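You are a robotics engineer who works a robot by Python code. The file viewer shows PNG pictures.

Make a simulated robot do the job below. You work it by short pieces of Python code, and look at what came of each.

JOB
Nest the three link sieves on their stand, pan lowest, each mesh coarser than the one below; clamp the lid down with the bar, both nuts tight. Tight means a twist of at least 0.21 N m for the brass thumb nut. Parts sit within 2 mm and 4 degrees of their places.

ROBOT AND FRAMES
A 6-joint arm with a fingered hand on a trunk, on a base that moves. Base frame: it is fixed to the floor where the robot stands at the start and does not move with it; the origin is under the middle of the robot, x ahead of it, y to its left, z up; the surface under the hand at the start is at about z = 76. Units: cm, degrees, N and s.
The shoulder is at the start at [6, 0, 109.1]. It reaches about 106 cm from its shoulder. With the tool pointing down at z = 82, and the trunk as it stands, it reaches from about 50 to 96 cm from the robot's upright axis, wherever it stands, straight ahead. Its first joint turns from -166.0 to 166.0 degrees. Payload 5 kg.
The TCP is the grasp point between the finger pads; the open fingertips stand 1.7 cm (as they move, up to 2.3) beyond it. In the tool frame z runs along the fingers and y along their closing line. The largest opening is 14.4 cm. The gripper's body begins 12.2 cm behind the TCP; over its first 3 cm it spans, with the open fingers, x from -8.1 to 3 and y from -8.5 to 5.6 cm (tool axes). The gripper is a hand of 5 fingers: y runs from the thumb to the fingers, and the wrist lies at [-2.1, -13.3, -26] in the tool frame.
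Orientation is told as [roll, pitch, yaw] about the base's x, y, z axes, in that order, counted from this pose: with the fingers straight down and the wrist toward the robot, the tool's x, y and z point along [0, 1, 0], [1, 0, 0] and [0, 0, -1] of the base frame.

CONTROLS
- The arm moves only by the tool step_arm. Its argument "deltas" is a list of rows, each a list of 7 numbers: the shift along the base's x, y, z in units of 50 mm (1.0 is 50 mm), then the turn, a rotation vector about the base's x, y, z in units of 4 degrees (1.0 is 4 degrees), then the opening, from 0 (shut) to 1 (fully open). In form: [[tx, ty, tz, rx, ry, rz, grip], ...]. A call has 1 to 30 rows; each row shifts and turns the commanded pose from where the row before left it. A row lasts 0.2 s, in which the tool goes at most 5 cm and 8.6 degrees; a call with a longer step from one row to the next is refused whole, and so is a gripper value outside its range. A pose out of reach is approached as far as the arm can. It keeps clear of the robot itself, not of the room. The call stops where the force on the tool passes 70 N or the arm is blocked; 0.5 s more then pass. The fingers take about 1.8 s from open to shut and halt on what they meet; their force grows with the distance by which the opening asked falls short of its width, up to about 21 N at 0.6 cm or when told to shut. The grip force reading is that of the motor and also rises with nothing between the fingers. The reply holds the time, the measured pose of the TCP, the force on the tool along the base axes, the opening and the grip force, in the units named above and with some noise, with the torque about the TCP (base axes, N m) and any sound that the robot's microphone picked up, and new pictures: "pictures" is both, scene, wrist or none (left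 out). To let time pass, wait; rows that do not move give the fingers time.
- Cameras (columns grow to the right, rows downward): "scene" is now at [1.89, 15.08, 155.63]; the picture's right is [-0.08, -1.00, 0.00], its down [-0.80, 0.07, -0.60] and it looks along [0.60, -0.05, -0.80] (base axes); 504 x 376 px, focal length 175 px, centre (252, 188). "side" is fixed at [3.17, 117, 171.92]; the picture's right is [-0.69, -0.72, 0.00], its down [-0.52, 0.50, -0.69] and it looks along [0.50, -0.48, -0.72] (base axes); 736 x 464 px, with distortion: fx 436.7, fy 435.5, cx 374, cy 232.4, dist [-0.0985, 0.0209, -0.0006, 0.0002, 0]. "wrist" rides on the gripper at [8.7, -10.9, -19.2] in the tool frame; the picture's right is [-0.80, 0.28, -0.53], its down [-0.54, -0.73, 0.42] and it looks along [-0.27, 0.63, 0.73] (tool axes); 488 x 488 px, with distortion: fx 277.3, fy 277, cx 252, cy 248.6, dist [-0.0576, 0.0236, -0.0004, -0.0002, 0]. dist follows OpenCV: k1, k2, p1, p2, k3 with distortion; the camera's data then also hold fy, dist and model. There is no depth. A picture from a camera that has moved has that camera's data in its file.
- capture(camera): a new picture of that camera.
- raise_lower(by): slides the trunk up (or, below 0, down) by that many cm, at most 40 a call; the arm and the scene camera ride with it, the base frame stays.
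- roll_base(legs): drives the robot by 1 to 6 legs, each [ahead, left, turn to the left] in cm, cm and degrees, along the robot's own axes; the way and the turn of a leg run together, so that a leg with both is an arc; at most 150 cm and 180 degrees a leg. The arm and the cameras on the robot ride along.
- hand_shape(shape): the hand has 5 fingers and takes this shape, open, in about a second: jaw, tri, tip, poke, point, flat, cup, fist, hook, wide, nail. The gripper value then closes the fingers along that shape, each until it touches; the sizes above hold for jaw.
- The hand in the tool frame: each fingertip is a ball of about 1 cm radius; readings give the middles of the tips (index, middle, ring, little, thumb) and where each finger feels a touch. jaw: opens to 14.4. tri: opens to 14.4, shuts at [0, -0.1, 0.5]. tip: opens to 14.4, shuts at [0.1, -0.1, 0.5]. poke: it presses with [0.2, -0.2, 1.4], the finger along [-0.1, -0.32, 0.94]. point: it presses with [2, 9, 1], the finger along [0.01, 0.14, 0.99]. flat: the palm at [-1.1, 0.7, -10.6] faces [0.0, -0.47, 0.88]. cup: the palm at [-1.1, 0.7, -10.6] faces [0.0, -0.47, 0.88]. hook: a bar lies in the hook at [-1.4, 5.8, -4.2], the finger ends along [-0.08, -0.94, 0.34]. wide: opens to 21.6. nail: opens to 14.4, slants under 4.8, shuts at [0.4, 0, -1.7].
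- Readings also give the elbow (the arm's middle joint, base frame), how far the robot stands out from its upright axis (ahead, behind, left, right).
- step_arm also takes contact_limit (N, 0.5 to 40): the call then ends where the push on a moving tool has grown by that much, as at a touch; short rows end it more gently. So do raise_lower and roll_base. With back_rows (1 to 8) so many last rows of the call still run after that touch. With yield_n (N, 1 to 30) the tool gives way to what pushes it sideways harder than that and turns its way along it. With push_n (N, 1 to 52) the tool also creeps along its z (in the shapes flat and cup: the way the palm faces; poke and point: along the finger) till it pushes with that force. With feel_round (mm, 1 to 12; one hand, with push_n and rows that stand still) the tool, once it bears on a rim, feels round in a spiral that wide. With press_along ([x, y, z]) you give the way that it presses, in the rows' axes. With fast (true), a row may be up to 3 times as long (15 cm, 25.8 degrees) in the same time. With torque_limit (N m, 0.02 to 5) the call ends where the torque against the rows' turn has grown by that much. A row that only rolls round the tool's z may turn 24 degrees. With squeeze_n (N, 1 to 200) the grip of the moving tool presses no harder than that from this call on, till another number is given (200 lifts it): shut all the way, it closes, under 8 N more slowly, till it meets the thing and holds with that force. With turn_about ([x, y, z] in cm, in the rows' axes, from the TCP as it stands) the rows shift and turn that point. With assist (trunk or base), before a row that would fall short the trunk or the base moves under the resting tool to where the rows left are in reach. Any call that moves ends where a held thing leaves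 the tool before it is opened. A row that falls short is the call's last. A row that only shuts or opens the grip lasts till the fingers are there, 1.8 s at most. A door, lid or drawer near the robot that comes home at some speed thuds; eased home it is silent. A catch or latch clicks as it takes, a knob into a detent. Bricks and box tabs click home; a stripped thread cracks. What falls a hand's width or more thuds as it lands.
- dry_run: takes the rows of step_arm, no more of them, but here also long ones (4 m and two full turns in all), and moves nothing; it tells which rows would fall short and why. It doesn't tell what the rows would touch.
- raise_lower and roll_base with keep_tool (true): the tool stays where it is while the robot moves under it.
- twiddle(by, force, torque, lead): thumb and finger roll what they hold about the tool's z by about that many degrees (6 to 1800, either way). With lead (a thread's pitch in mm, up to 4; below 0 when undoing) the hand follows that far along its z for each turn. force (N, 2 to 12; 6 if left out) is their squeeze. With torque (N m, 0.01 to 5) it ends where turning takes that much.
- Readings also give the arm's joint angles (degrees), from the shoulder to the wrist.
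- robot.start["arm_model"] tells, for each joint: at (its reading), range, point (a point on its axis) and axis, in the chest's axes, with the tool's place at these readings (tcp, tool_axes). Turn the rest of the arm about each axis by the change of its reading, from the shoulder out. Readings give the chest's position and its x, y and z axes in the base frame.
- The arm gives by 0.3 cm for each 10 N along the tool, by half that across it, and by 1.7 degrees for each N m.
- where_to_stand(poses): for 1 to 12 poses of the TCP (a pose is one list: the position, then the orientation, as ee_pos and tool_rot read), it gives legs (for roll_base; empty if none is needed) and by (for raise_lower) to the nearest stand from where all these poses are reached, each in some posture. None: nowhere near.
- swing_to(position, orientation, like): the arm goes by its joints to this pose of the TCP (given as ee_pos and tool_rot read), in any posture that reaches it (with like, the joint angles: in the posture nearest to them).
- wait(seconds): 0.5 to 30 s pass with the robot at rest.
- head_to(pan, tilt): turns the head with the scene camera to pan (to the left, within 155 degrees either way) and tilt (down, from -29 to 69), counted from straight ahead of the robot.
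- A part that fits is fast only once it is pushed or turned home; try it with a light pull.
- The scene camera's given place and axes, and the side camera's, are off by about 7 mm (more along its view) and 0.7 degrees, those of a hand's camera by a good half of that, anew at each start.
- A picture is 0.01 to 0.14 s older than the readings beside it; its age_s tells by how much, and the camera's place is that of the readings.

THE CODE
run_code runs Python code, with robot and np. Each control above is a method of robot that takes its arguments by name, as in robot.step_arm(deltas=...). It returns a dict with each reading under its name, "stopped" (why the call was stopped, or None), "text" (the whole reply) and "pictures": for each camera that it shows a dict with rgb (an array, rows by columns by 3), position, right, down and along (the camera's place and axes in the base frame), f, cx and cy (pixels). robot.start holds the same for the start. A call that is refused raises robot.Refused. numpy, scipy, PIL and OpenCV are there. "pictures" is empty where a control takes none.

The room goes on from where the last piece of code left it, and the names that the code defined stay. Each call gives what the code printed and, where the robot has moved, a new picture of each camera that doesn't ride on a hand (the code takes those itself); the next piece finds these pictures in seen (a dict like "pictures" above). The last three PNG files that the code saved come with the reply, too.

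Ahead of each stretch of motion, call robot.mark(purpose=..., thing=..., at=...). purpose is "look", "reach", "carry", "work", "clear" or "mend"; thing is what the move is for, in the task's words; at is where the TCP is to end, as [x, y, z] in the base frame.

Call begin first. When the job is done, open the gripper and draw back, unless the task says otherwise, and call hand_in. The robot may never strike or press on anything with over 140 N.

Request:
begin()

```text
The code runs in /workdir/runs/start0.
time_s: 0.0
ee_pos: [43.61, 31.6, 113.18]
tool_rot: [-0.1, 0.0, 0.0]
wrist_force: [-0.5, 0.6, -0.8]
ft_torque: [0.01, 0.02, 0.0]
gripper_width: 14.38
grip_force: 0.1
shape: jaw
fingertips: [[0.9, 8.06, 0.49], [-1.61, 8.15, 0.56], [-3.95, 8.34, -0.1], [-6.08, 8.0, -2.5], [-0.02, -8.19, 0.28]]
joint angles: [-50.6, -10.7, 0.0, 113.6, -52.0, 66.4, 46.4]
elbow: [4.6, -2.04, 144.52]
trunk travel left (down, up): [-50.0, 9.0]
robot x, y, heading: [-0.05, 0.03, 0.0]
stands out: [54.3, 31.9, 42.3, 31.9]
chest position: [-0.01, 0.07, 109.02]
chest axes: [[1.0, 0.0, -0.0003], [0.0, 1.0, -0.0011], [0.0003, 0.0011, 1.0]]
head pan, tilt: [-4.8, 53.2]
at 0 s; pictures: scene, side
```

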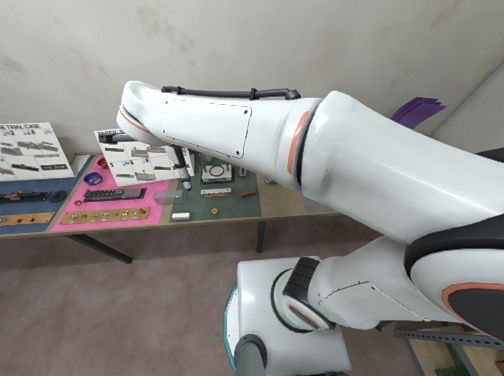

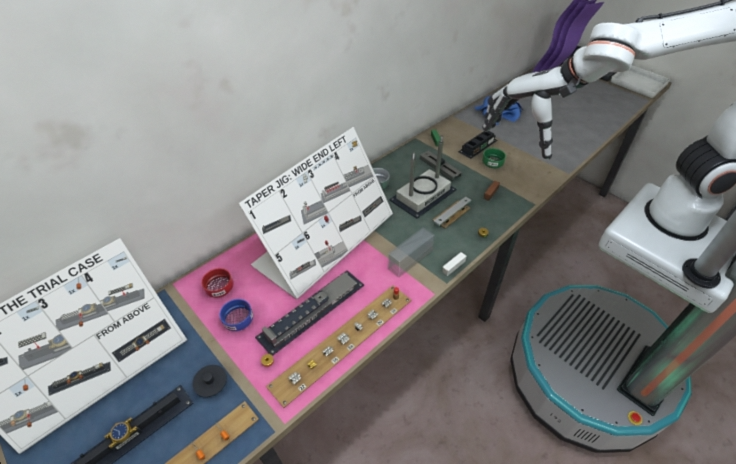

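```python
from PIL import Image
import cv2, os
print(robot.start.keys())
print(robot.start['arm_model'])
for k,p in robot.start['pictures'].items():
    print(k,{a:b for a,b in p.items() if a!='rgb'})
def save(img,name,box=None,s=1):
    im=Image.fromarray(np.asarray(img).astype(np.uint8))
    if box: im=im.crop(box)
    if s!=1: im=im.resize((int(im.width*s),int(im.height*s)),Image.BICUBIC)
    im.save(name)
side=robot.capture(camera='side')['pictures']['side']
w=robot.capture(camera='wrist')['pictures']['wrist']
print({a:b for a,b in w.items() if a!='rgb'})
save(side['rgb'],'a.png',(340,90,560,300),5)
save(w['rgb'],'b.png',None,2)
save(side['rgb'],'c.png',(150,230,430,430),4)
print(os.getcwd())
```

```text
dict_keys(['stopped', 'text', 'time_s', 'ee_pos', 'tool_rot', 'wrist_force', 'ft_torque', 'gripper_width', 'grip_force', 'shape', 'fingertips', 'joint angles', 'elbow', 'trunk travel left (down, up)', 'robot x, y, heading', 'stands out', 'chest position', 'chest axes', 'head pan, tilt', 'pictures', 'arm_model'])
{'at': [-50.64, -10.66, 0.0, 113.58, -51.99, 66.38, 46.4], 'range': [[-164.0, 164.0], [-84.0, 118.0], [0.0, 0.0], [2.0, 147.0], [-164.0, 164.0], [-164.0, 164.0], [-172.0, 172.0]], 'point': [[5.98, -0.1, -17.14], [5.97, -0.11, 0.03], [4.72, -1.64, 10.45], [4.25, -2.24, 35.51], [12.92, 8.33, 36.4], [30.17, 29.36, 30.2], [34.38, 29.37, 24.61]], 'axis': [[0.0003, 0.0011, -1.0], [-0.7731, 0.6342, 0.0005], [0.0, 0.0, 0.0], [-0.7731, 0.6342, 0.0005], [0.6182, 0.7538, -0.2225], [-0.1996, 0.598, -0.7763], [0.6021, 0.0009, -0.7984]], 'slides': [False, False, False, False, False, False, False], 'tcp': [43.51, 31.52, 4.18], 'tool_axes': [[-0.0001, 1.0, 0.0011], [1.0, 0.0001, 0.0003], [0.0003, 0.0011, -1.0]]}
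scene {'position': array([  1.89,  15.08, 155.63]), 'right': array([-0.0837, -0.9965,  0.0011]), 'down': array([-0.7982,  0.0664, -0.5987]), 'along': array([ 0.5965, -0.0509, -0.801 ]), 'f': 174.8, 'cx': 252.0, 'cy': 188.0, 'age_s': 0.024}
wrist {'position': array([ 32.67,  40.51, 132.33]), 'right': array([ 0.2835, -0.7958,  0.5352]), 'down': array([-0.7266, -0.5424, -0.4217]), 'along': array([ 0.6259, -0.2692, -0.732 ]), 'f': 277.3, 'cx': 252.0, 'cy': 248.6, 'fy': 277.0, 'dist': array([-0.0576,  0.0236, -0.0004, -0.0002,  0.    ]), 'model': 'radial', 'age_s': 0.039}
side {'position': array([  3.17, 117.  , 171.92]), 'right': array([-0.6899, -0.7239,  0.    ]), 'down': array([-0.5243,  0.4996, -0.6896]), 'along': array([ 0.4992, -0.4757, -0.7242]), 'f': 436.7, 'cx': 374.0, 'cy': 232.4, 'fy': 435.5, 'dist': array([-0.0985,  0.0209, -0.0006,  0.0002,  0.    ]), 'model': 'radial', 'age_s': 0.08}
{'position': array([ 32.67,  40.51, 132.33]), 'right': array([ 0.2835, -0.7958,  0.5352]), 'down': array([-0.7266, -0.5424, -0.4217]), 'along': array([ 0.6259, -0.2692, -0.732 ]), 'f': 277.3, 'cx': 252.0, 'cy': 248.6, 'fy': 277.0, 'dist': array([-0.0576,  0.0236, -0.0004, -0.0002,  0.    ]), 'model': 'radial', 'age_s': 0.039}
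/workdir/runs/start0
at 0 s; pictures: a.png, b.png, c.png
```

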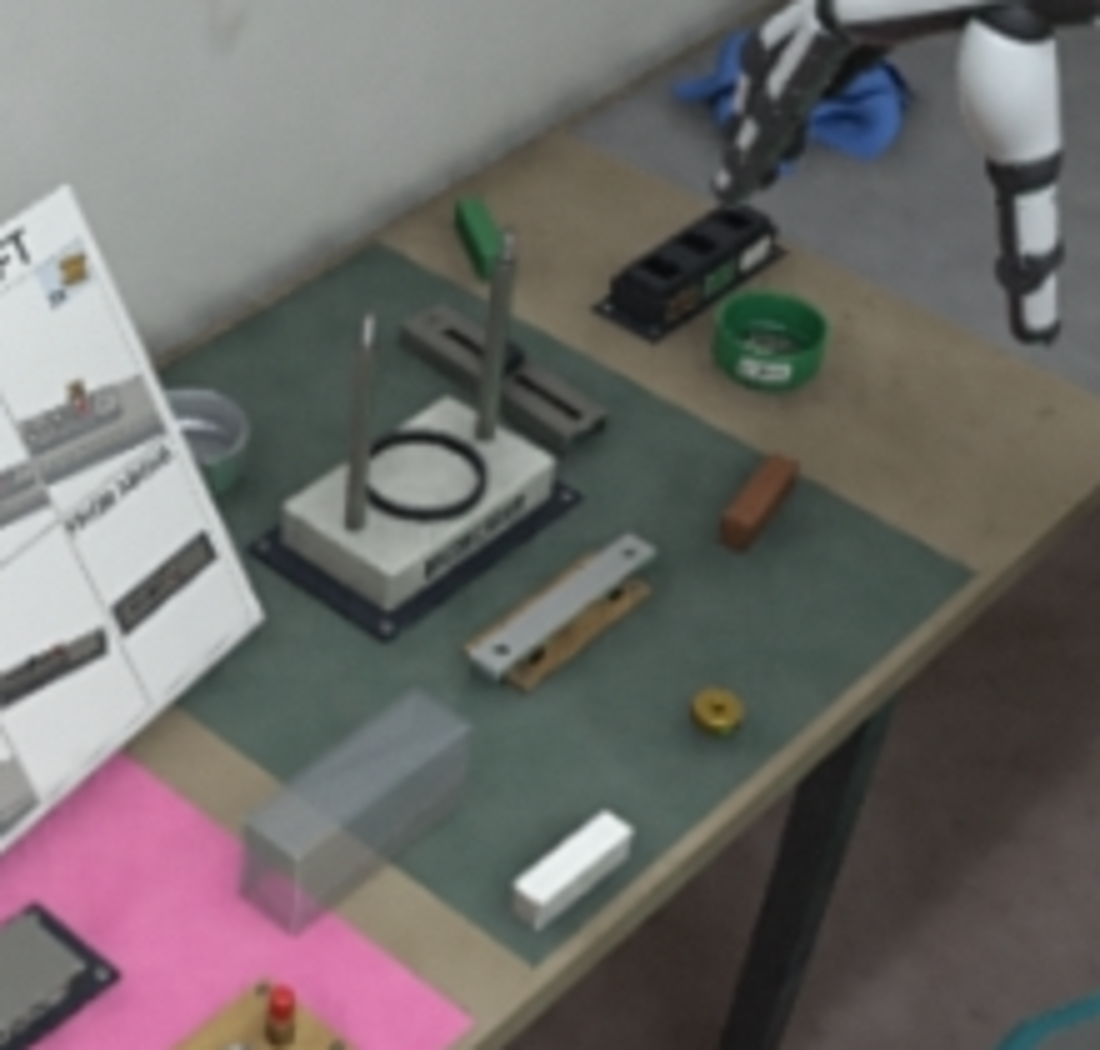

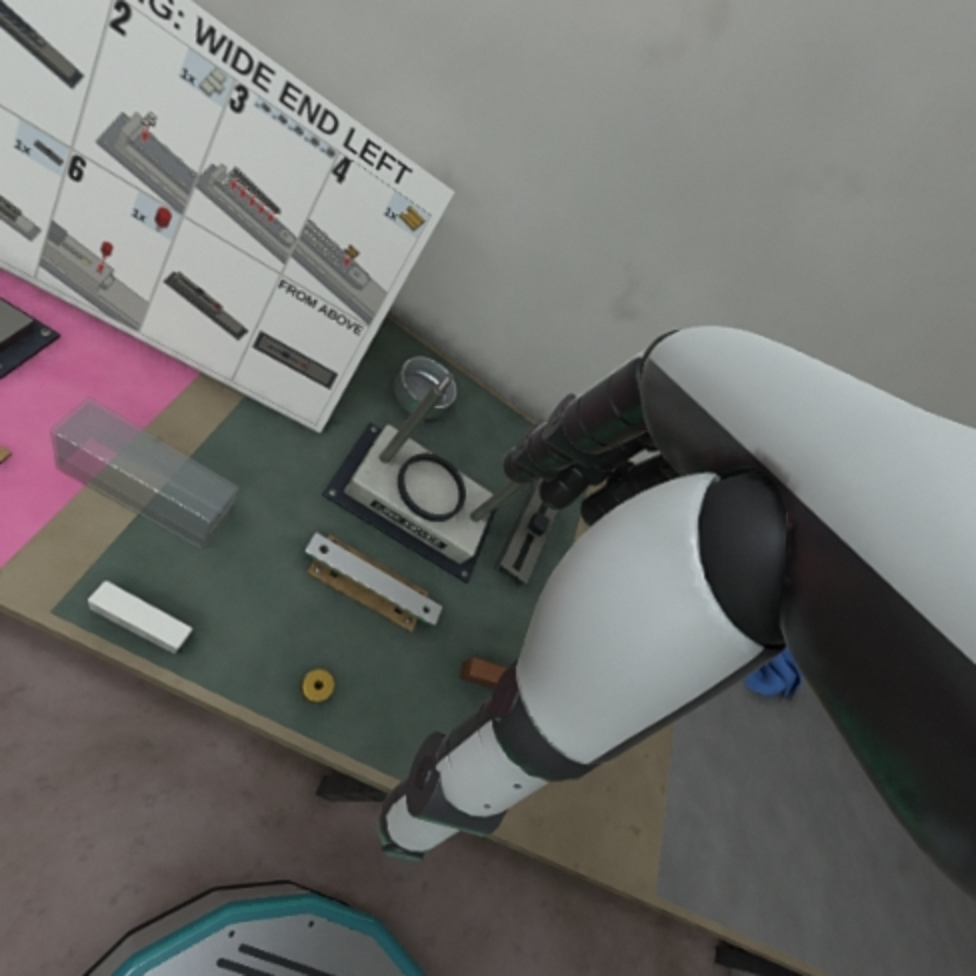

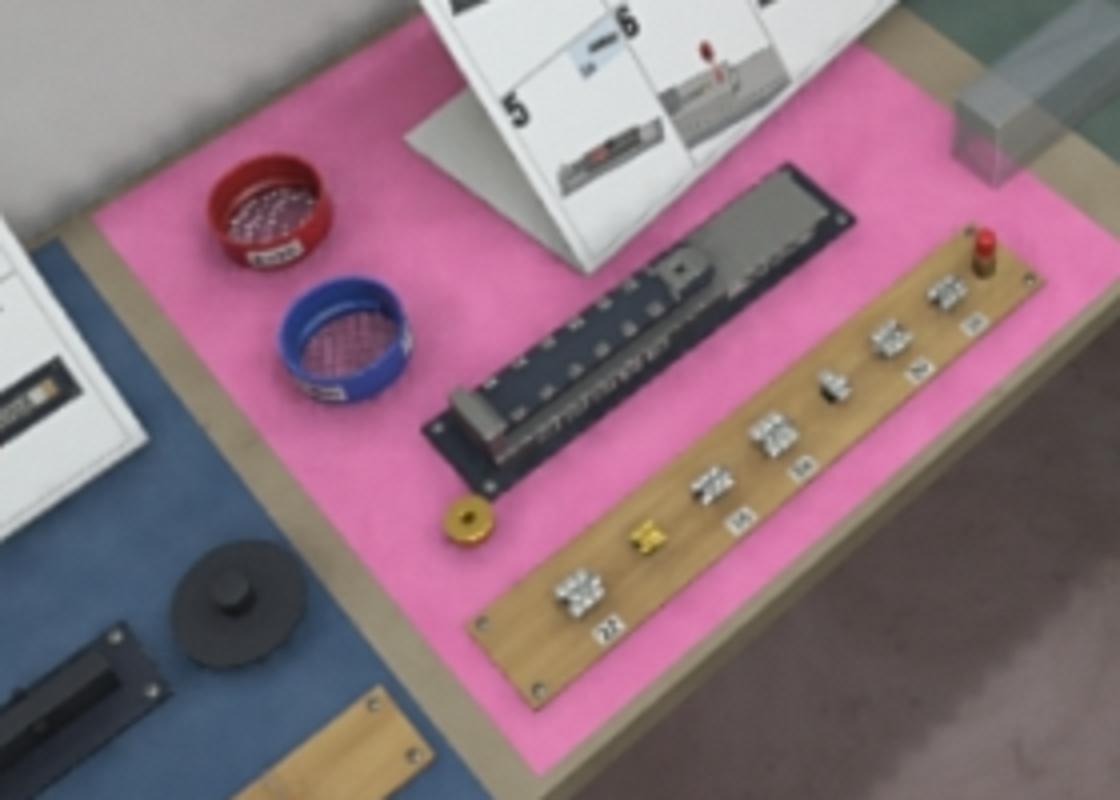

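```python
def KD(c):
    K=np.array([[c['f'],0,c['cx']],[0,c.get('fy',c['f']),c['cy']],[0,0,1.]])
    D=np.array(c.get('dist',np.zeros(5)),float)
    return K,D
def Rm(c):
    return np.array([c['right'],c['down'],c['along']],float)
def ray(c,u,v):
    K,D=KD(c)
    p=cv2.undistortPointsIter(np.array([[[u,v]]],float),K,D,None,None,(3,50,1e-9))[0,0]
    d=Rm(c).T@np.array([p[0],p[1],1.]); return d/np.linalg.norm(d)
def atz(c,u,v,z):
    d=ray(c,u,v); o=np.array(c['position'],float)
    return o+d*(z-o[2])/d[2]
def proj(c,P):
    K,D=KD(c); P=np.atleast_2d(np.array(P,float))
    Q=(P-np.array(c['position']))@Rm(c).T
    uv,_=cv2.projectPoints(Q,np.zeros(3),np.zeros(3),K,D)
    return uv[:,0]
def tri(obs):
    A=np.zeros((3,3));b=np.zeros(3)
    for c,u,v in obs:
        d=ray(c,u,v);M=np.eye(3)-np.outer(d,d);A+=M;b+=M@np.array(c['position'])
    P=np.linalg.solve(A,b)
    return P,[np.round(proj(c,P)[0]-[u,v],1) for c,u,v in obs]
np.set_printoptions(precision=2,suppress=True,linewidth=150)
def avg(cam,n=6):
    ps=[robot.capture(camera=cam)['pictures'][cam] for i in range(n)]
    p=dict(ps[-1]); p['rgb']=np.mean([q['rgb'].astype(float) for q in ps],0)
    for k in ['position','right','down','along']: p[k]=np.mean([q[k] for q in ps],0)
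    return p
side0=avg('side',8); w0=avg('wrist',8); sc0=avg('scene',8)
for n,(u,v,z) in dict(red=(217,279,79),blue=(236,311,79),lid=(209,381,77),nut2=(267,359,77.5),nut1=(483,231,77.5),green=(494,154,79),pan=(380,175,79),stand=(425,185,79),bar=(452,211,78)).items():
    print(n,atz(side0,u,v,z))
print(tri([(side0,483.4,231.5),(w0,159,342)]))
print(tri([(side0,425,185),(w0,216,243)]))
print(tri([(side0,414,153),(w0,222.5,190)]))
save(side0['rgb'],'a.png',(0,230,368,464),3)
save(sc0['rgb'],'b.png',(0,100,300,260),4)
save(w0['rgb'],'c.png',(130,160,310,370),5)
```

```text
red [83.85 98.69 79.  ]
blue [ 71.38 100.35  79.  ]
lid [ 60.47 115.06  77.  ]
nut2 [ 55.69 101.91  77.5 ]
nut1 [46.02 30.81 77.5 ]
green [65.71 -2.1  79.  ]
pan [85.19 36.05 79.  ]
stand [71.27 28.96 79.  ]
bar [57.79 31.27 78.  ]
(array([46.6 , 30.79, 77.36]), [array([-2. , -1.2]), array([-1.2,  3.8])])
(array([70.55, 30.66, 81.3 ]), [array([-1.3, -2. ]), array([-2. ,  2.7])])
(array([70.42, 37.04, 96.71]), [array([-0.4, -0.9]), array([-1.1,  1.2])])
at 0 s; pictures: a.png, b.png, c.png
```

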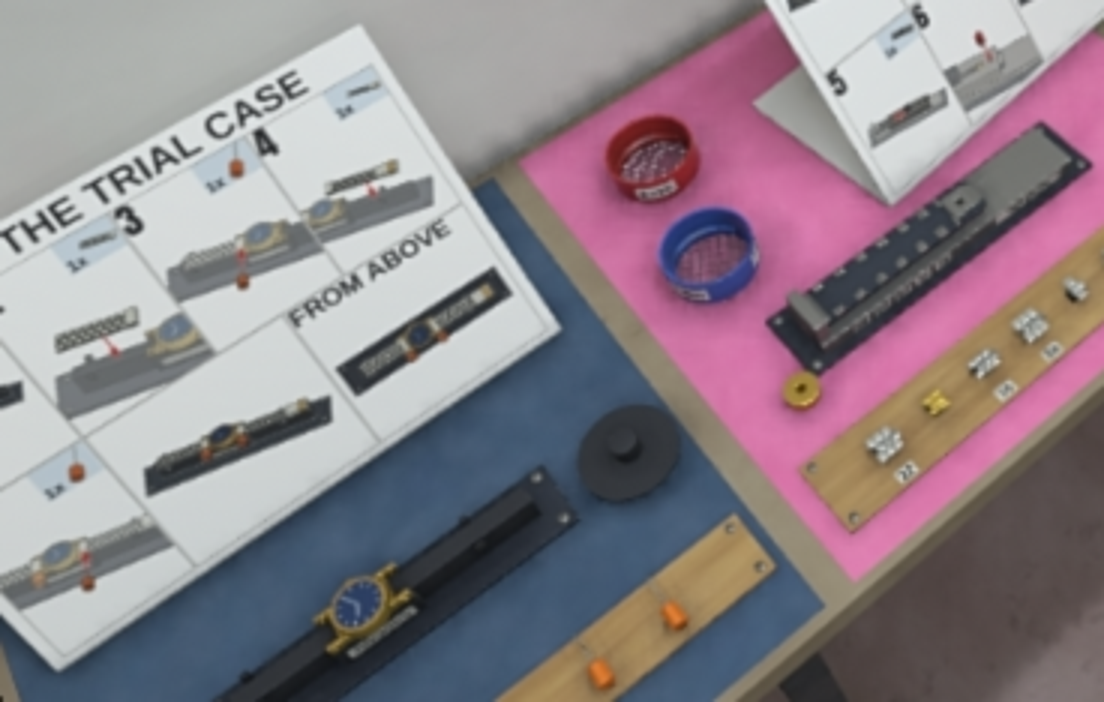

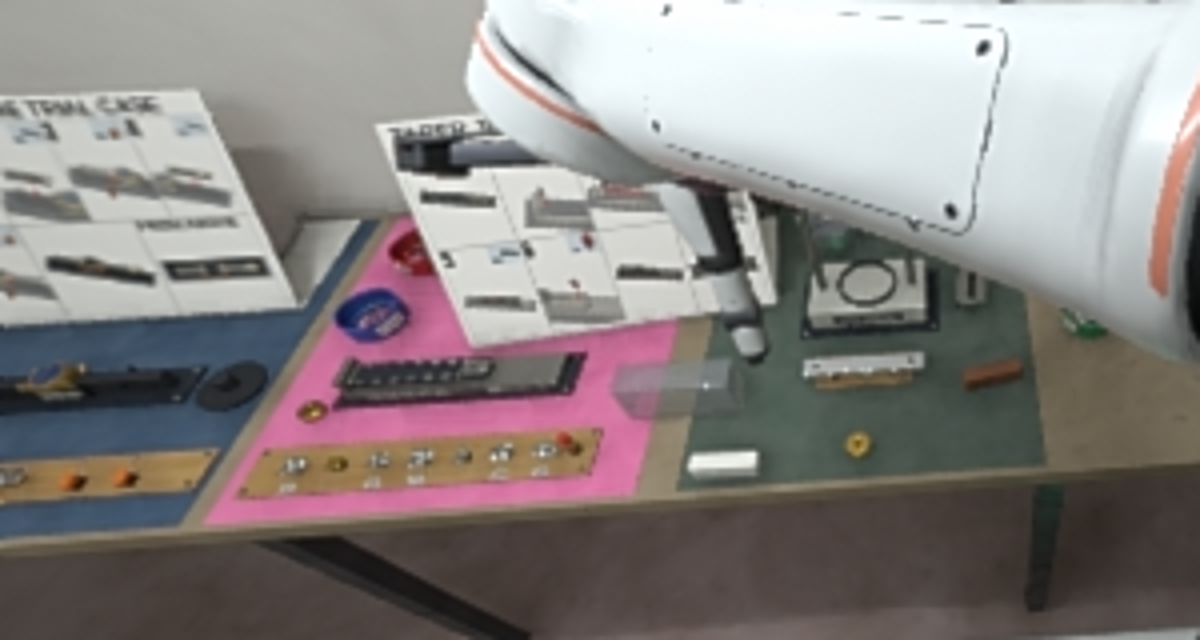

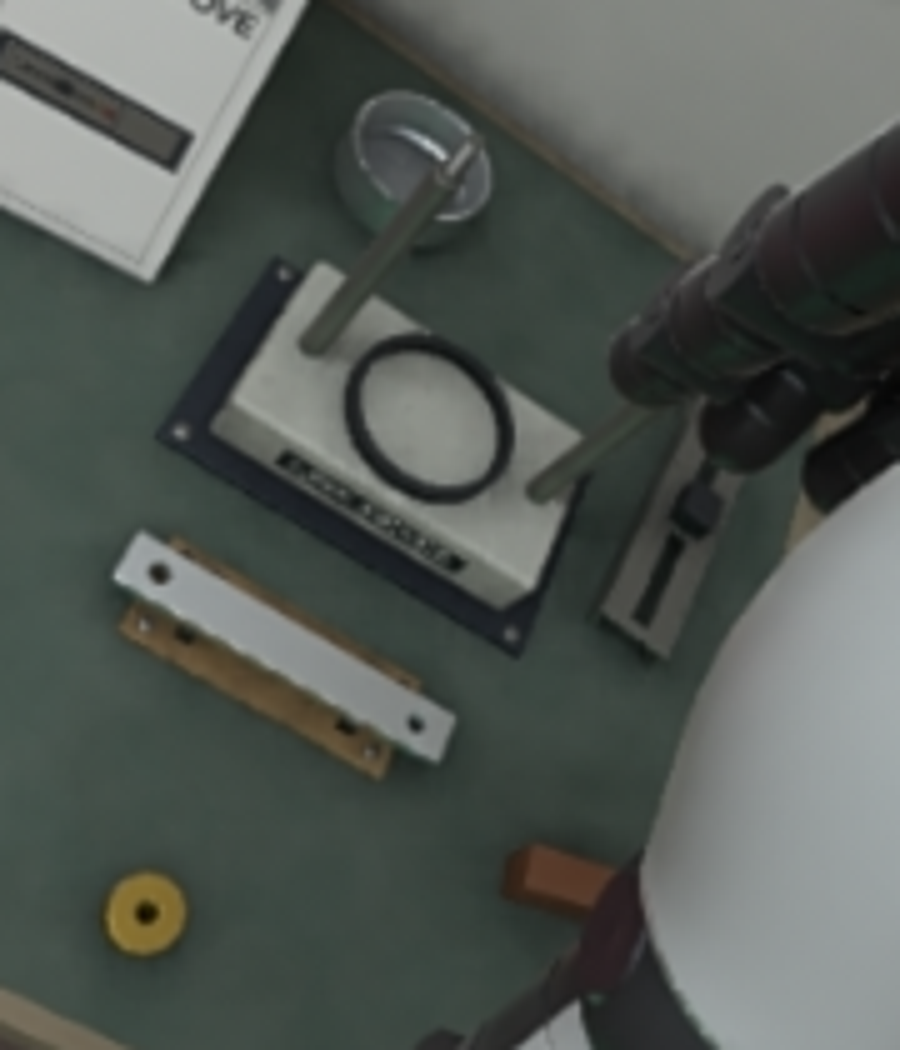

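```python
side0=avg('side',40)
def sharp(img,sig=1.0,amt=1.5):
    img=np.asarray(img,np.float32)
    return np.clip(img+amt*(img-cv2.GaussianBlur(img,(0,0),sig)),0,255)
def tile(items,name,s):
    ims=[cv2.resize(np.asarray(i,np.float32),None,fx=s,fy=s,interpolation=cv2.INTER_LANCZOS4) for i in items]
    h=max(i.shape[0] for i in ims)
    ims=[np.pad(i,((0,h-i.shape[0]),(0,4),(0,0))) for i in ims]
    save(np.clip(np.hstack(ims),0,255),name)
S=sharp(side0['rgb'],1.0,1.0)
tile([S[262:304,196:238],S[294:336,215:257],S[137:179,473:515]],'a.png',12)
save(S,'b.png',(440,0,736,230),4)
```

```text
at 0 s; pictures: a.png, b.png
```

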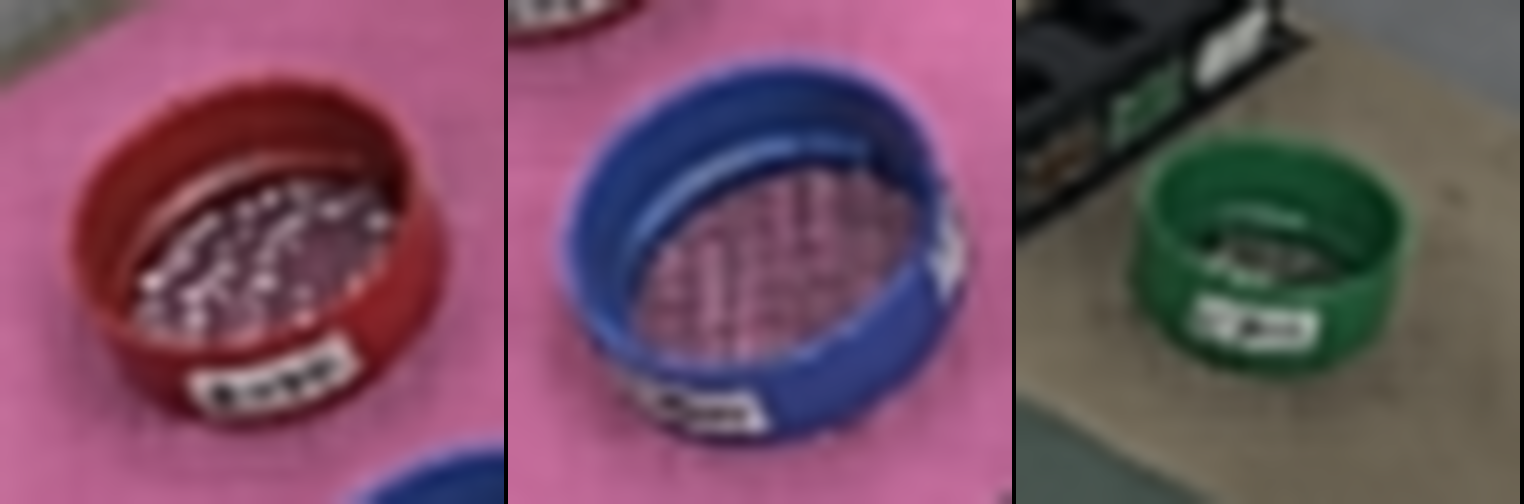

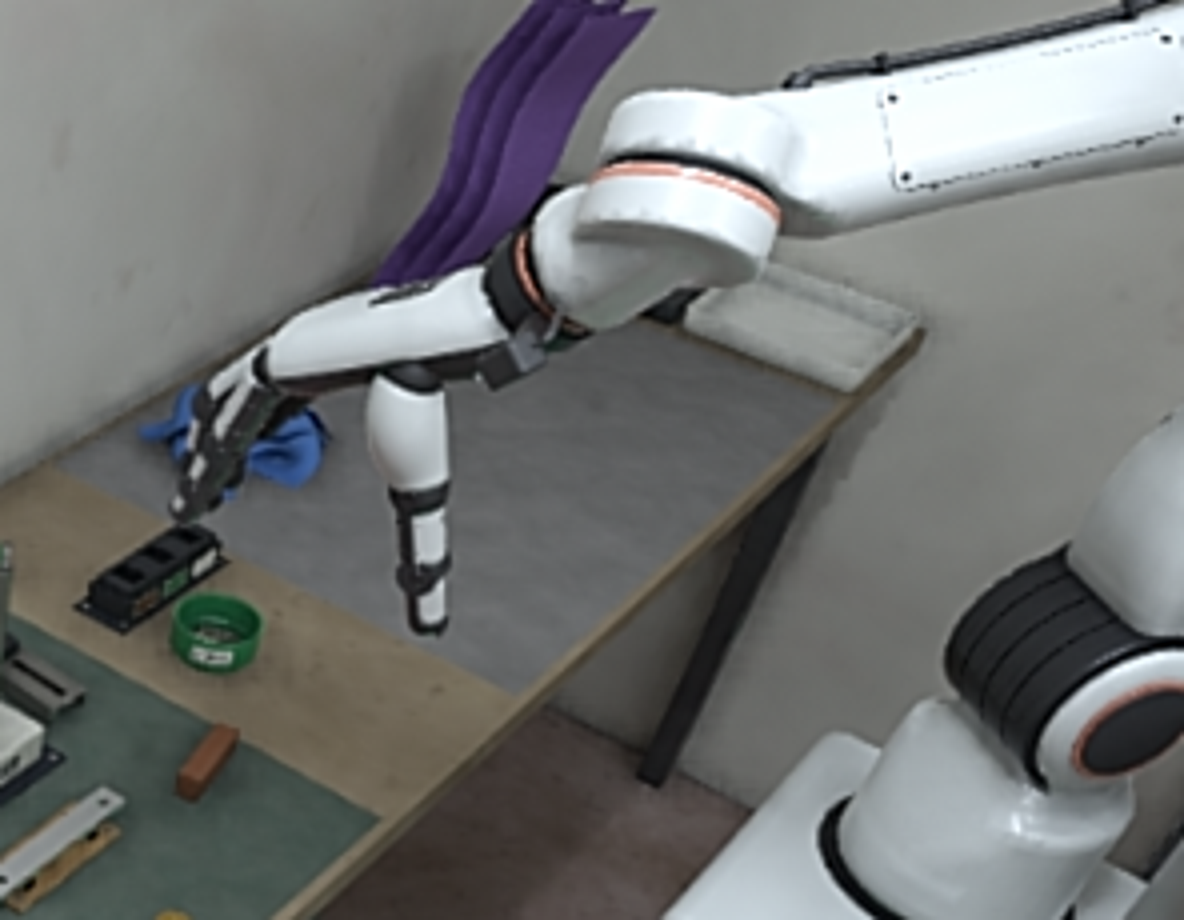

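```python
w0=avg('wrist',20); sc0=avg('scene',20)
def zoom(c,box,s,name,pts=None,step=10,sh=0.8,gain=1.0,gamma=1.0):
    img=c['rgb'] if isinstance(c,dict) else c
    img=sharp(img,1.0,sh)
    img=255*np.clip(img*gain/255,0,1)**gamma
    x0,y0,x1,y1=[int(round(b)) for b in box]
    x0=max(x0,0);y0=max(y0,0);x1=min(x1,img.shape[1]);y1=min(y1,img.shape[0])
    im=np.clip(cv2.resize(img[y0:y1,x0:x1],None,fx=s,fy=s,interpolation=cv2.INTER_CUBIC),0,255).astype(np.uint8).copy()
    f=lambda u,v:(int(round((u-x0+.5)*s-.5)),int(round((v-y0+.5)*s-.5)))
    if step:
        for u in range((x0//step+1)*step,x1,step):
            a=f(u,y0)[0]; cv2.line(im,(a,0),(a,8),(255,255,0),1); cv2.putText(im,str(u),(a-12,20),0,0.38,(255,255,0),1)
        for v in range((y0//step+1)*step,y1,step):
            a=f(x0,v)[1]; cv2.line(im,(0,a),(8,a),(255,255,0),1); cv2.putText(im,str(v),(10,a+4),0,0.38,(255,255,0),1)
    if pts is not None:
        for p in pts:
            if np.all(np.abs(p[:2])<5000): cv2.circle(im,f(p[0],p[1]),1,(255,0,0) if len(p)<3 else [(255,0,0),(0,255,0),(0,255,255),(255,0,255)][int(p[2])],-1)
    if name: Image.fromarray(im).save(name)
    return im
zoom(side0,(365,125,475,235),10,'a.png',gamma=0.8)
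zoom(w0,(145,170,285,320),7,'b.png',gamma=0.7)
zoom(sc0,(185,140,255,220),12,'c.png',gamma=0.8)
```

```text
at 0 s; pictures: a.png, b.png, c.png
```

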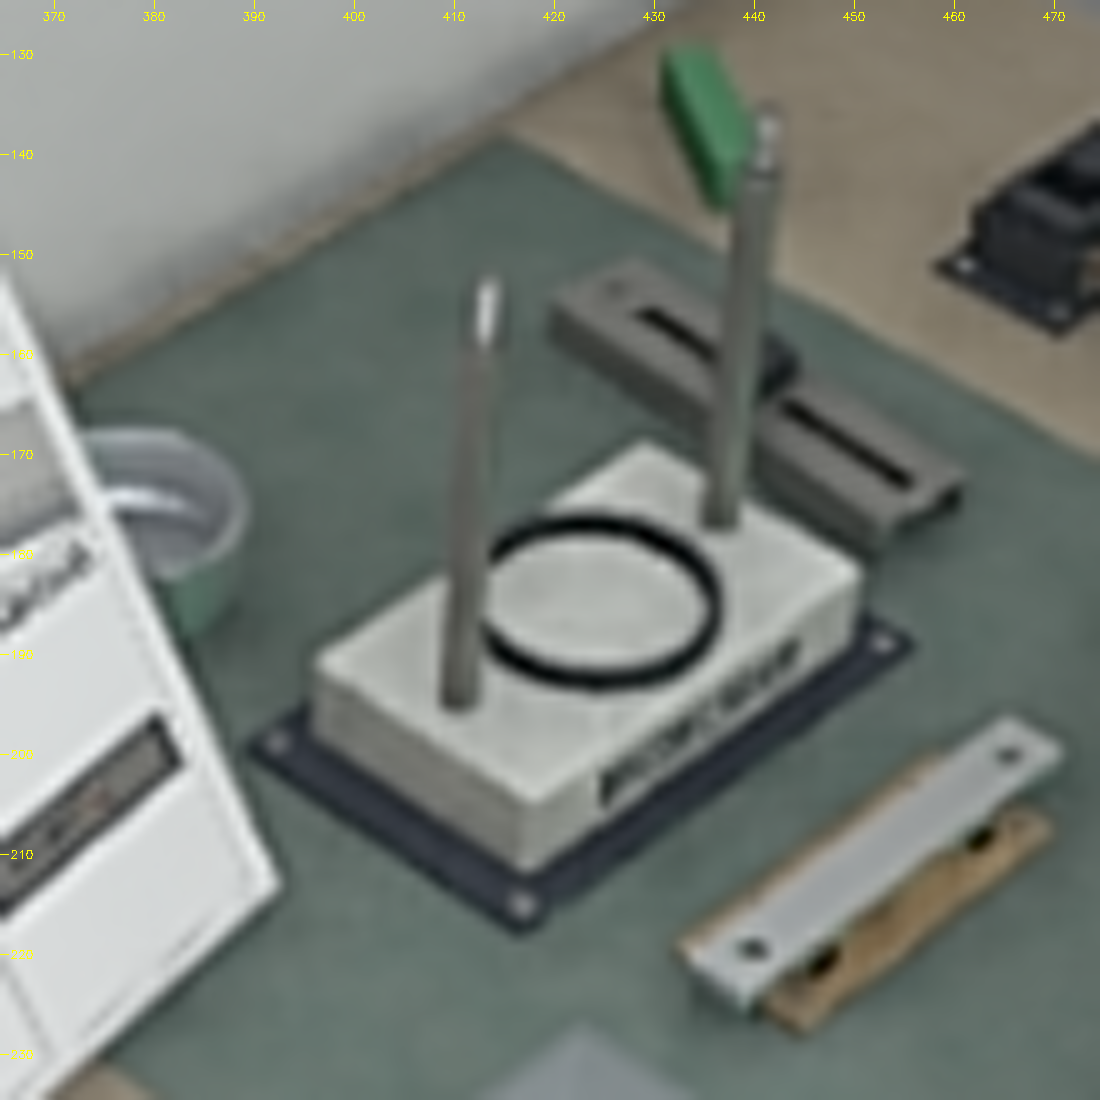

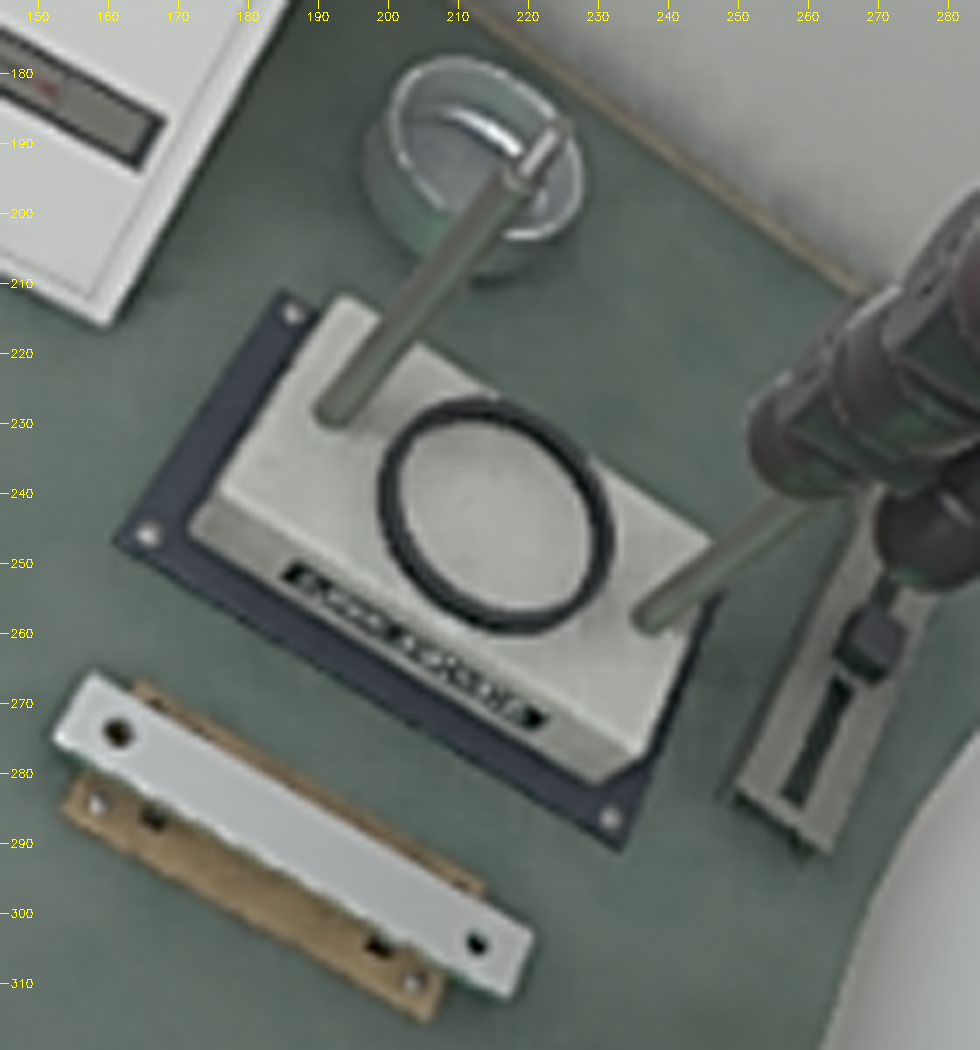

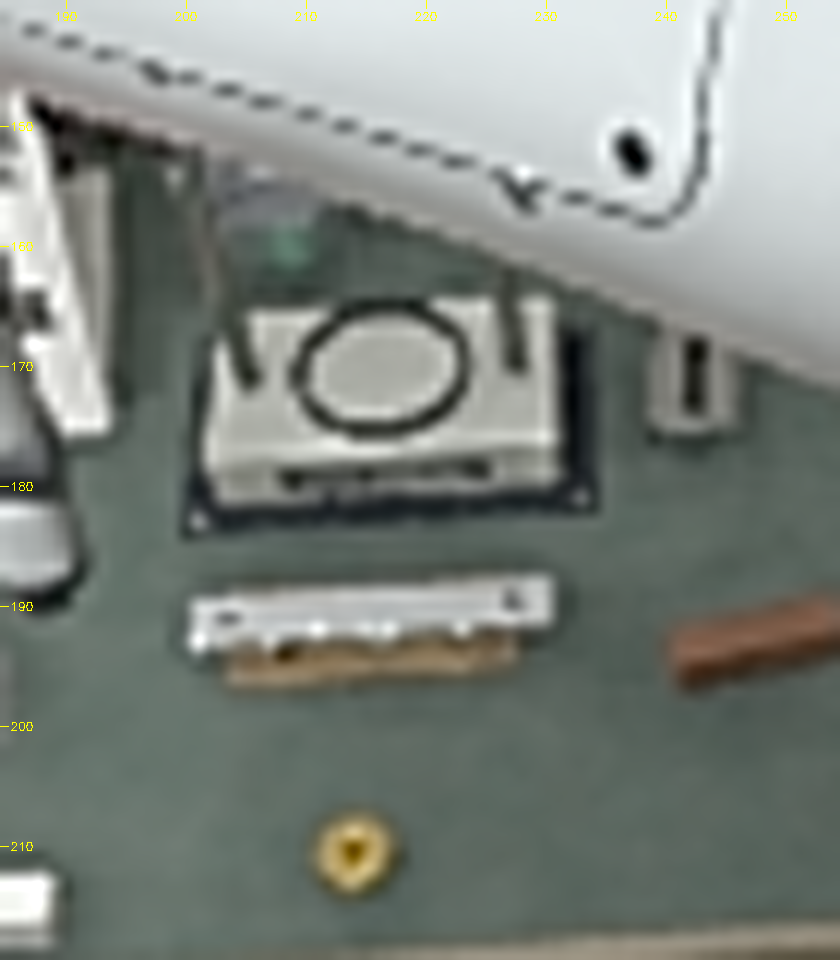

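```python
from scipy.optimize import least_squares
from scipy.spatial.transform import Rotation as Ro
views={'side0':('side',side0),'w0':('wrist',w0),'sc0':('scene',sc0)}
OBS=[]  # (view,name,u,v,sigma)
def addz(view,box,s,d,sig=0.5):
    for n,(X,Y) in d.items():
        OBS.append((view,n,box[0]+(X+.5)/s-.5,box[1]+(Y+.5)/s-.5,sig))
addz('side0',(365,125),10,dict(sFL=(522,905),sBL=(277,742),sFR=(883,643),pLb=(458,705),pRb=(720,522),pLt=(490,282),pLs=(483,345),pRt=(769,110),pRs=(762,172),ring=(594,601),hL=(753,948),hR=(1009,755),cFL=(530,797),cFR=(863,572),cBL=(314,660)))
addz('w0',(145,170),7,dict(sFL=(148,535),sBL=(292,314),sFR=(610,818),pLb=(331,415),pRb=(649,622),pLt=(558,128),pLs=(518,177),ring=(496,515),hL=(119,732),hR=(477,943),cFL=(218,488),cFR=(644,754),cBL=(343,293)))
addz('sc0',(185,140),12,dict(sFL=(199,519),sFR=(581,496),pLb=(248,383),pRb=(517,368),ring=(381,367),hL=(227,617),hR=(515,600),nut1=(353,851)))
addz('w0',(130,160),5,dict(nut1=(146,912)))
addz('side0',(340,90),5,dict(nut1=(717,708),nut2=(0,0)));OBS.pop()
addz('side0',(150,230),4,dict(nut2=(469,518),wFL=(538,691),wBL=(483,624),wFR=(1029,279),lidk=(230,590)))
addz('sc0',(0,100),4,dict(nut2=(312,410),wFL=(244,492),wFR=(585,468)),0.7)
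CORR={k:np.zeros(6) for k in ['side','scene','wrist']}
def cc(c,x):
    R=Rm(c); U,_,Vt=np.linalg.svd(R); R=U@Vt
    d=dict(c); d['position']=np.array(c['position'])+R.T@x[:3]
    R2=Ro.from_rotvec(np.radians(x[3:])).as_matrix()@R
    d['right'],d['down'],d['along']=R2
    return d
def V(n): return cc(views[n][1],CORR[views[n][0]])
PRI={'side':np.array([.5,.5,.9,.5,.5,.5]),'scene':np.array([.5,.5,.9,.5,.5,.5]),'wrist':np.array([.3,.3,.5,.3,.3,.3])}
ZP={'sFL':(76.5,.4),'sFR':(76.5,.4),'sBL':(76.5,.4),'wFL':(76.6,.4),'wFR':(76.6,.4)}
EQ=[('sFL','sFR',2),('sFL','sBL',2),('pLb','pRb',2),('pLb','cFL',2),('cFL','cFR',2),('cFL','cBL',2),('hL','hR',2),('pLt','pRt',2),('pLs','pRs',2),('pLb','pLt',0),('pLb','pLt',1),('pLb','pLs',0),('pLb','pLs',1),('pRb','pRt',0),('pRb','pRt',1),('pRb','pRs',0),('pRb','pRs',1),('nut1','nut2',2)]
PTS={}
VC={}
def BA(verbose=True):
    from collections import Counter
    cnt=Counter(o[1] for o in OBS)
    names=[n for n in cnt if cnt[n]>1 or any(n in e[:2] for e in EQ) or n in ZP]
    obs=[o for o in OBS if o[1] in names]
    for n in names:
        if n not in PTS:
            oo=[o for o in obs if o[1]==n]
            PTS[n]=tri([(V(o[0]),o[2],o[3]) for o in oo])[0] if len(oo)>1 else atz(V(oo[0][0]),oo[0][2],oo[0][3],85)
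    cams=['side','scene','wrist']
    vs=[v for v in views if any(o[0]==v for o in obs)]
    mv=[v for v in vs if views[v][0]!='side']
    x0=np.concatenate([CORR[k] for k in cams]+[PTS[n] for n in names]+[VC.get(v,np.zeros(6)) for v in mv])
    idx={n:i for i,n in enumerate(names)}
    byv={v:[o for o in obs if o[0]==v] for v in vs}
    def res(x,det=False):
        C={k:x[6*i:6*i+6] for i,k in enumerate(cams)}; P=x[18:18+3*len(names)].reshape(-1,3); W=x[18+3*len(names):].reshape(-1,6)
        r=[C[k]/PRI[k] for k in cams]; out=[]
        r.append((W/np.array([.05,.05,.05,.06,.06,.06])).ravel())
        for v in vs:
            c=cc(views[v][1],C[views[v][0]]+(W[mv.index(v)] if v in mv else 0)); oo=byv[v]
            e=proj(c,P[[idx[o[1]] for o in oo]])-np.array([o[2:4] for o in oo])
            r.append((e/np.array([o[4] for o in oo])[:,None]).ravel())
            out+= [(v,o[1],np.round(k,1)) for o,k in zip(oo,e) if np.linalg.norm(k)>2*o[4]]
        r.append([(P[idx[n],2]-z)/s for n,(z,s) in ZP.items() if n in idx])
        r.append([(P[idx[a],k]-P[idx[b],k])/0.02 for a,b,k in EQ if a in idx and b in idx])
        return out if det else np.concatenate(r)
    s=least_squares(res,x0,loss='soft_l1',f_scale=2)
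    for i,k in enumerate(cams): CORR[k]=s.x[6*i:6*i+6]
    cov=np.linalg.inv(s.jac.T@s.jac); sd=np.sqrt(np.diag(cov))
    for n in names: PTS[n]=s.x[18+3*idx[n]:21+3*idx[n]]
    for i,v in enumerate(mv): VC[v]=s.x[18+3*len(names)+6*i:][:6]
    if verbose:
        for i,k in enumerate(cams): print(k,CORR[k],sd[6*i:6*i+6])
        for n in names:
            if verbose is True or n in verbose: print(n,PTS[n],sd[18+3*idx[n]:21+3*idx[n]])
        print('cost',s.cost,len(s.fun),res(s.x,True))
BA()
```

```text
side [-0.24 -0.1   0.11 -0.25  0.26 -0.24] [0.46 0.44 0.67 0.22 0.23 0.27]
scene [-0.11  0.09 -0.09  0.12  0.17  0.57] [0.42 0.44 0.63 0.3  0.28 0.27]
wrist [ 0.04  0.09 -0.01  0.13  0.04  0.04] [0.27 0.28 0.36 0.26 0.25 0.24]
sFL [66.3  39.43 76.55] [0.47 0.38 0.21]
sBL [77.14 39.49 76.55] [0.53 0.41 0.21]
sFR [66.46 21.22 76.55] [0.49 0.41 0.21]
pLb [71.75 36.76 79.99] [0.48 0.36 0.27]
pRb [71.9  23.82 79.99] [0.5  0.4  0.27]
pLt [71.75 36.76 96.33] [0.48 0.36 0.25]
pLs [71.75 36.76 94.01] [0.48 0.36 0.25]
pRt [71.9  23.82 96.33] [0.5  0.4  0.25]
pRs [71.9  23.82 94.01] [0.5  0.4  0.25]
ring [71.71 30.4  80.55] [0.53 0.4  0.36]
hL [59.03 37.05 78.2 ] [0.46 0.36 0.3 ]
hR [59.06 24.28 78.2 ] [0.47 0.39 0.3 ]
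cFL [67.05 38.5  79.99] [0.47 0.37 0.27]
cFR [67.11 22.19 79.99] [0.49 0.4  0.27]
cBL [76.44 38.54 79.99] [0.52 0.39 0.27]
nut1 [47.04 30.88 77.46] [0.43 0.36 0.3 ]
nut2 [ 56.89 102.11  77.47] [0.52 0.48 0.3 ]
wFL [ 45.83 105.27  76.59] [0.49 0.49 0.31]
wFR [46.35 64.98 76.48] [0.44 0.39 0.29]
cost 3.7599087238264195 141 []
at 0 s; pictures: none, as the robot has not moved
```

```python
def circ(c,r,n=60,nrm=None):
    t=np.linspace(0,2*np.pi,n,endpoint=False)
    return np.array(c)+r*np.stack([np.cos(t),np.sin(t),0*t],1)
def zp(box,s,L): return np.array([(box[0]+(X+.5)/s-.5,box[1]+(Y+.5)/s-.5) for X,Y in L])
def fitc(cam,uv,z):
    P=np.array([atz(cam,u,v,z) for u,v in uv])
    f=lambda x:np.hypot(P[:,0]-x[0],P[:,1]-x[1])-x[2]
    s=least_squares(f,[P[:,0].mean(),P[:,1].mean(),3]); return s.x,np.std(s.fun)
panrim=zp((145,170),7,[(391,120),(405,78),(460,58),(520,78),(565,130),(582,185),(565,225),(520,238),(450,215),(405,165)])
for z in (79,80,80.5): print('pan',z,fitc(V('w0'),panrim,z))
panrim_s=zp((365,125),10,[(140,430),(200,445),(240,485),(243,520),(215,560),(160,580)])
for z in (79,80,80.5): print('pan s',z,fitc(V('side0'),panrim_s,z))
ringo=zp((145,170),7,[(378,490),(400,428),(465,397),(540,420),(595,475),(614,545),(590,608),(525,635),(450,613),(398,560)])
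print('ring',fitc(V('w0'),ringo,80.3))
ringi=zp((145,170),7,[(398,490),(415,445),(465,420),(530,435),(578,485),(594,545),(575,592),(525,614),(462,598),(415,552)])
print('ring i',fitc(V('w0'),ringi,80.3))
red=zp((196,262),12,[(75,250),(110,160),(200,90),(290,70),(380,105),(420,180),(395,260),(300,335),(200,358),(110,325)])
blue=zp((215,294),12,[(565-508,250),(600-508,150),(690-508,80),(780-508,60),(880-508,100),(935-508,190),(905-508,275),(810-508,355),(710-508,380),(610-508,340)])
green=zp((473,137),12,[(1143-1016,210),(1180-1016,152),(1250-1016,132),(1340-1016,152),(1410-1016,215),(1385-1016,275),(1300-1016,295),(1200-1016,272)])
for n,a in dict(red=red,blue=blue,green=green).items(): print(n,fitc(V('side0'),a,79.8))
S=V('side0')
def cyl(c,r,z0,z1): return np.vstack([circ([c[0],c[1],z0],r),circ([c[0],c[1],z1],r)])
ims=[]
for n,a,b in [('red',red,(196,262)),('blue',blue,(215,294)),('green',green,(473,137))]:
    x,_=fitc(S,a,79.8)
    ims.append(zoom(S,(b[0],b[1],b[0]+42,b[1]+42),11,None,proj(S,cyl(x,x[2],76.1,79.8))))
save(np.hstack(ims),'a.png')
save(np.hstack([zoom(S,(185,358,233,406),12,None,gamma=0.6),zoom(S,(243,336,291,384),12,None)]),'b.png')
x,_=fitc(V('w0'),panrim,79.8)
zoom(V('w0'),(185,168,240,220),14,'c.png',proj(V('w0'),cyl(x,x[2],76.1,79.8)),gamma=0.7)
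```

```text
pan 79 (array([87.46, 36.89,  4.09]), np.float64(0.07516435776772663))
pan 80 (array([86.43, 36.96,  4.01]), np.float64(0.07375454496226264))
pan 80.5 (array([85.91, 36.99,  3.97]), np.float64(0.07304963855952877))
pan s 79 (array([87.33, 36.66,  4.2 ]), np.float64(0.04402296798937233))
pan s 80 (array([86.43, 37.53,  4.16]), np.float64(0.04354916065988924))
pan s 80.5 (array([85.98, 37.96,  4.13]), np.float64(0.04331225699514292))
ring (array([72.02, 30.26,  4.43]), np.float64(0.032782759272008855))
ring i (array([71.95, 30.28,  3.65]), np.float64(0.015424907051082798))
red (array([84.71, 99.15,  3.95]), np.float64(0.08839818263789388))
blue (array([ 72.21, 100.99,   3.92]), np.float64(0.08980401106171776))
green (array([66.13, -1.14,  4.03]), np.float64(0.07218428042061885))
at 0 s; pictures: a.png, b.png, c.png
```

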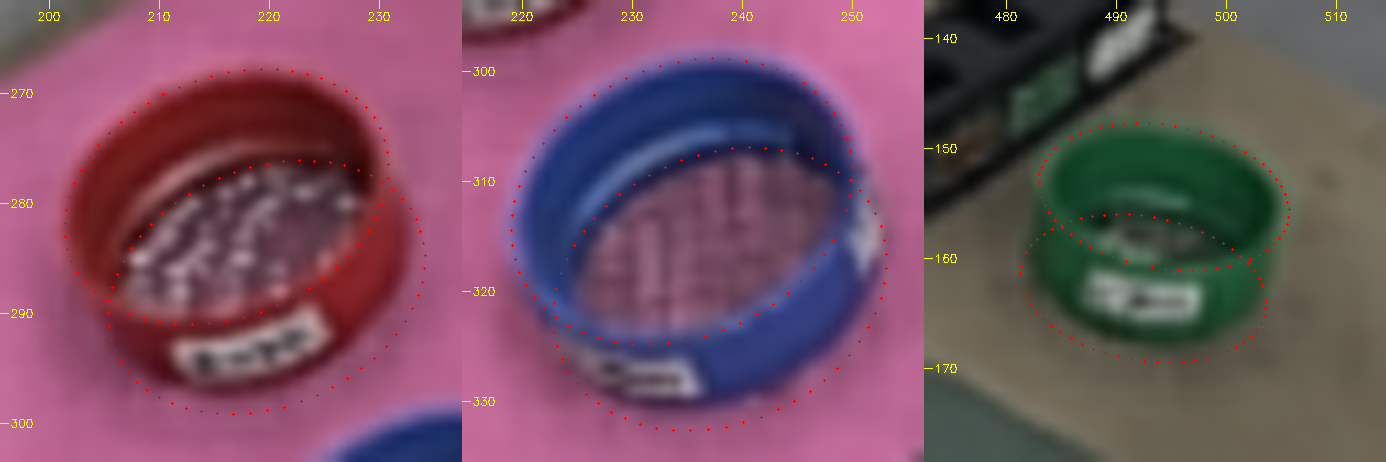

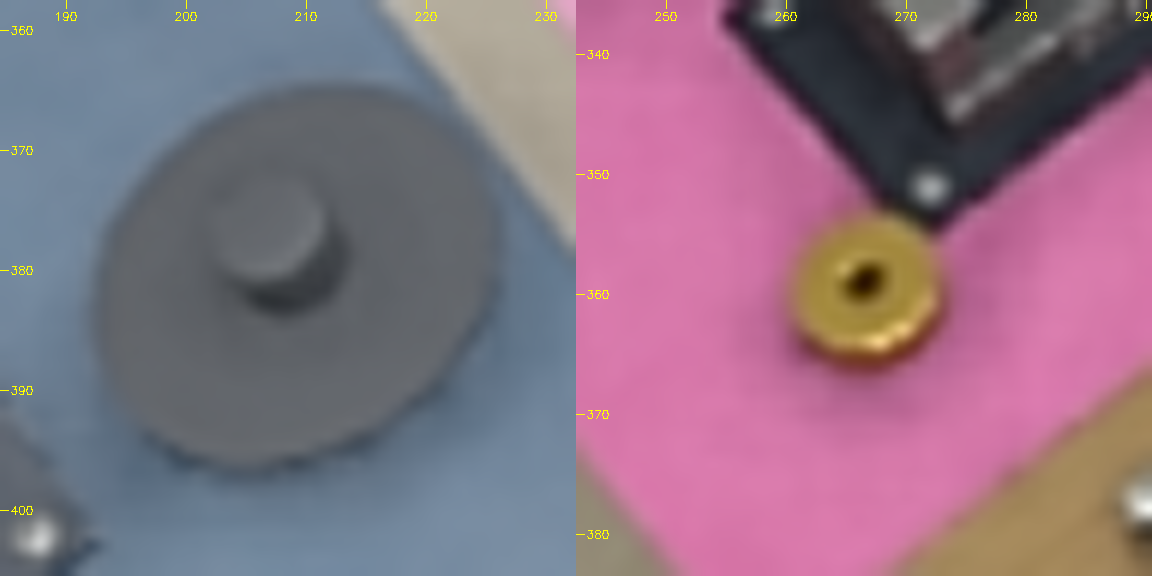

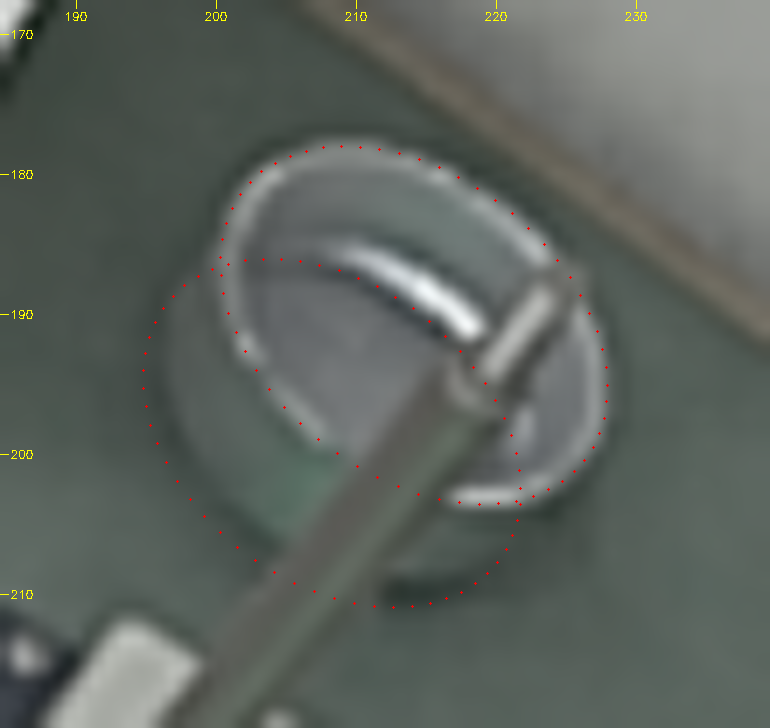

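```python
R0=np.array([[0,1,0],[1,0,0],[0,0,-1.]]).T
def Rtool(rpy): return Ro.from_euler('xyz',rpy,degrees=True).as_matrix()@R0
def rpy_of(R): return Ro.from_matrix(R@R0.T).as_euler('xyz',degrees=True)
st=robot.start
def t2b(st,P): return np.array(st['ee_pos'])+np.atleast_2d(P)@Rtool(st['tool_rot']).T
def col(uv,k): return [(a,b,k) for a,b in uv]
S=V('side0')
pts=col(proj(S,t2b(st,st['fingertips'])),0)+col(proj(S,t2b(st,[[2.5,y,-12.2] for y in np.arange(-8,6.1,1)])),1)+col(proj(S,t2b(st,[[2.5,0,z] for z in np.arange(-20,0.1,1)])),2)+col(proj(S,t2b(st,[[-1.1,.7,-10.6],[8.7,-10.9,-19.2],[-2.1,-13.3,-26]])),3)
zoom(S,(470,20,630,170),7,'a.png',pts,gamma=0.7)
W=V('w0')
pts=col(proj(W,t2b(st,st['fingertips'])),0)+col(proj(W,t2b(st,[[2.5,y,-12.2] for y in np.arange(-8,6.1,1)])),1)+col(proj(W,t2b(st,[[2.5,0,z] for z in np.arange(-20,0.1,1)])),2)+col(proj(W,t2b(st,[[-1.1,.7,-10.6]])),3)
zoom(W,(150,130,488,488),3,'b.png',pts,gamma=0.6,step=20)
```

```text
at 0 s; pictures: a.png, b.png
```

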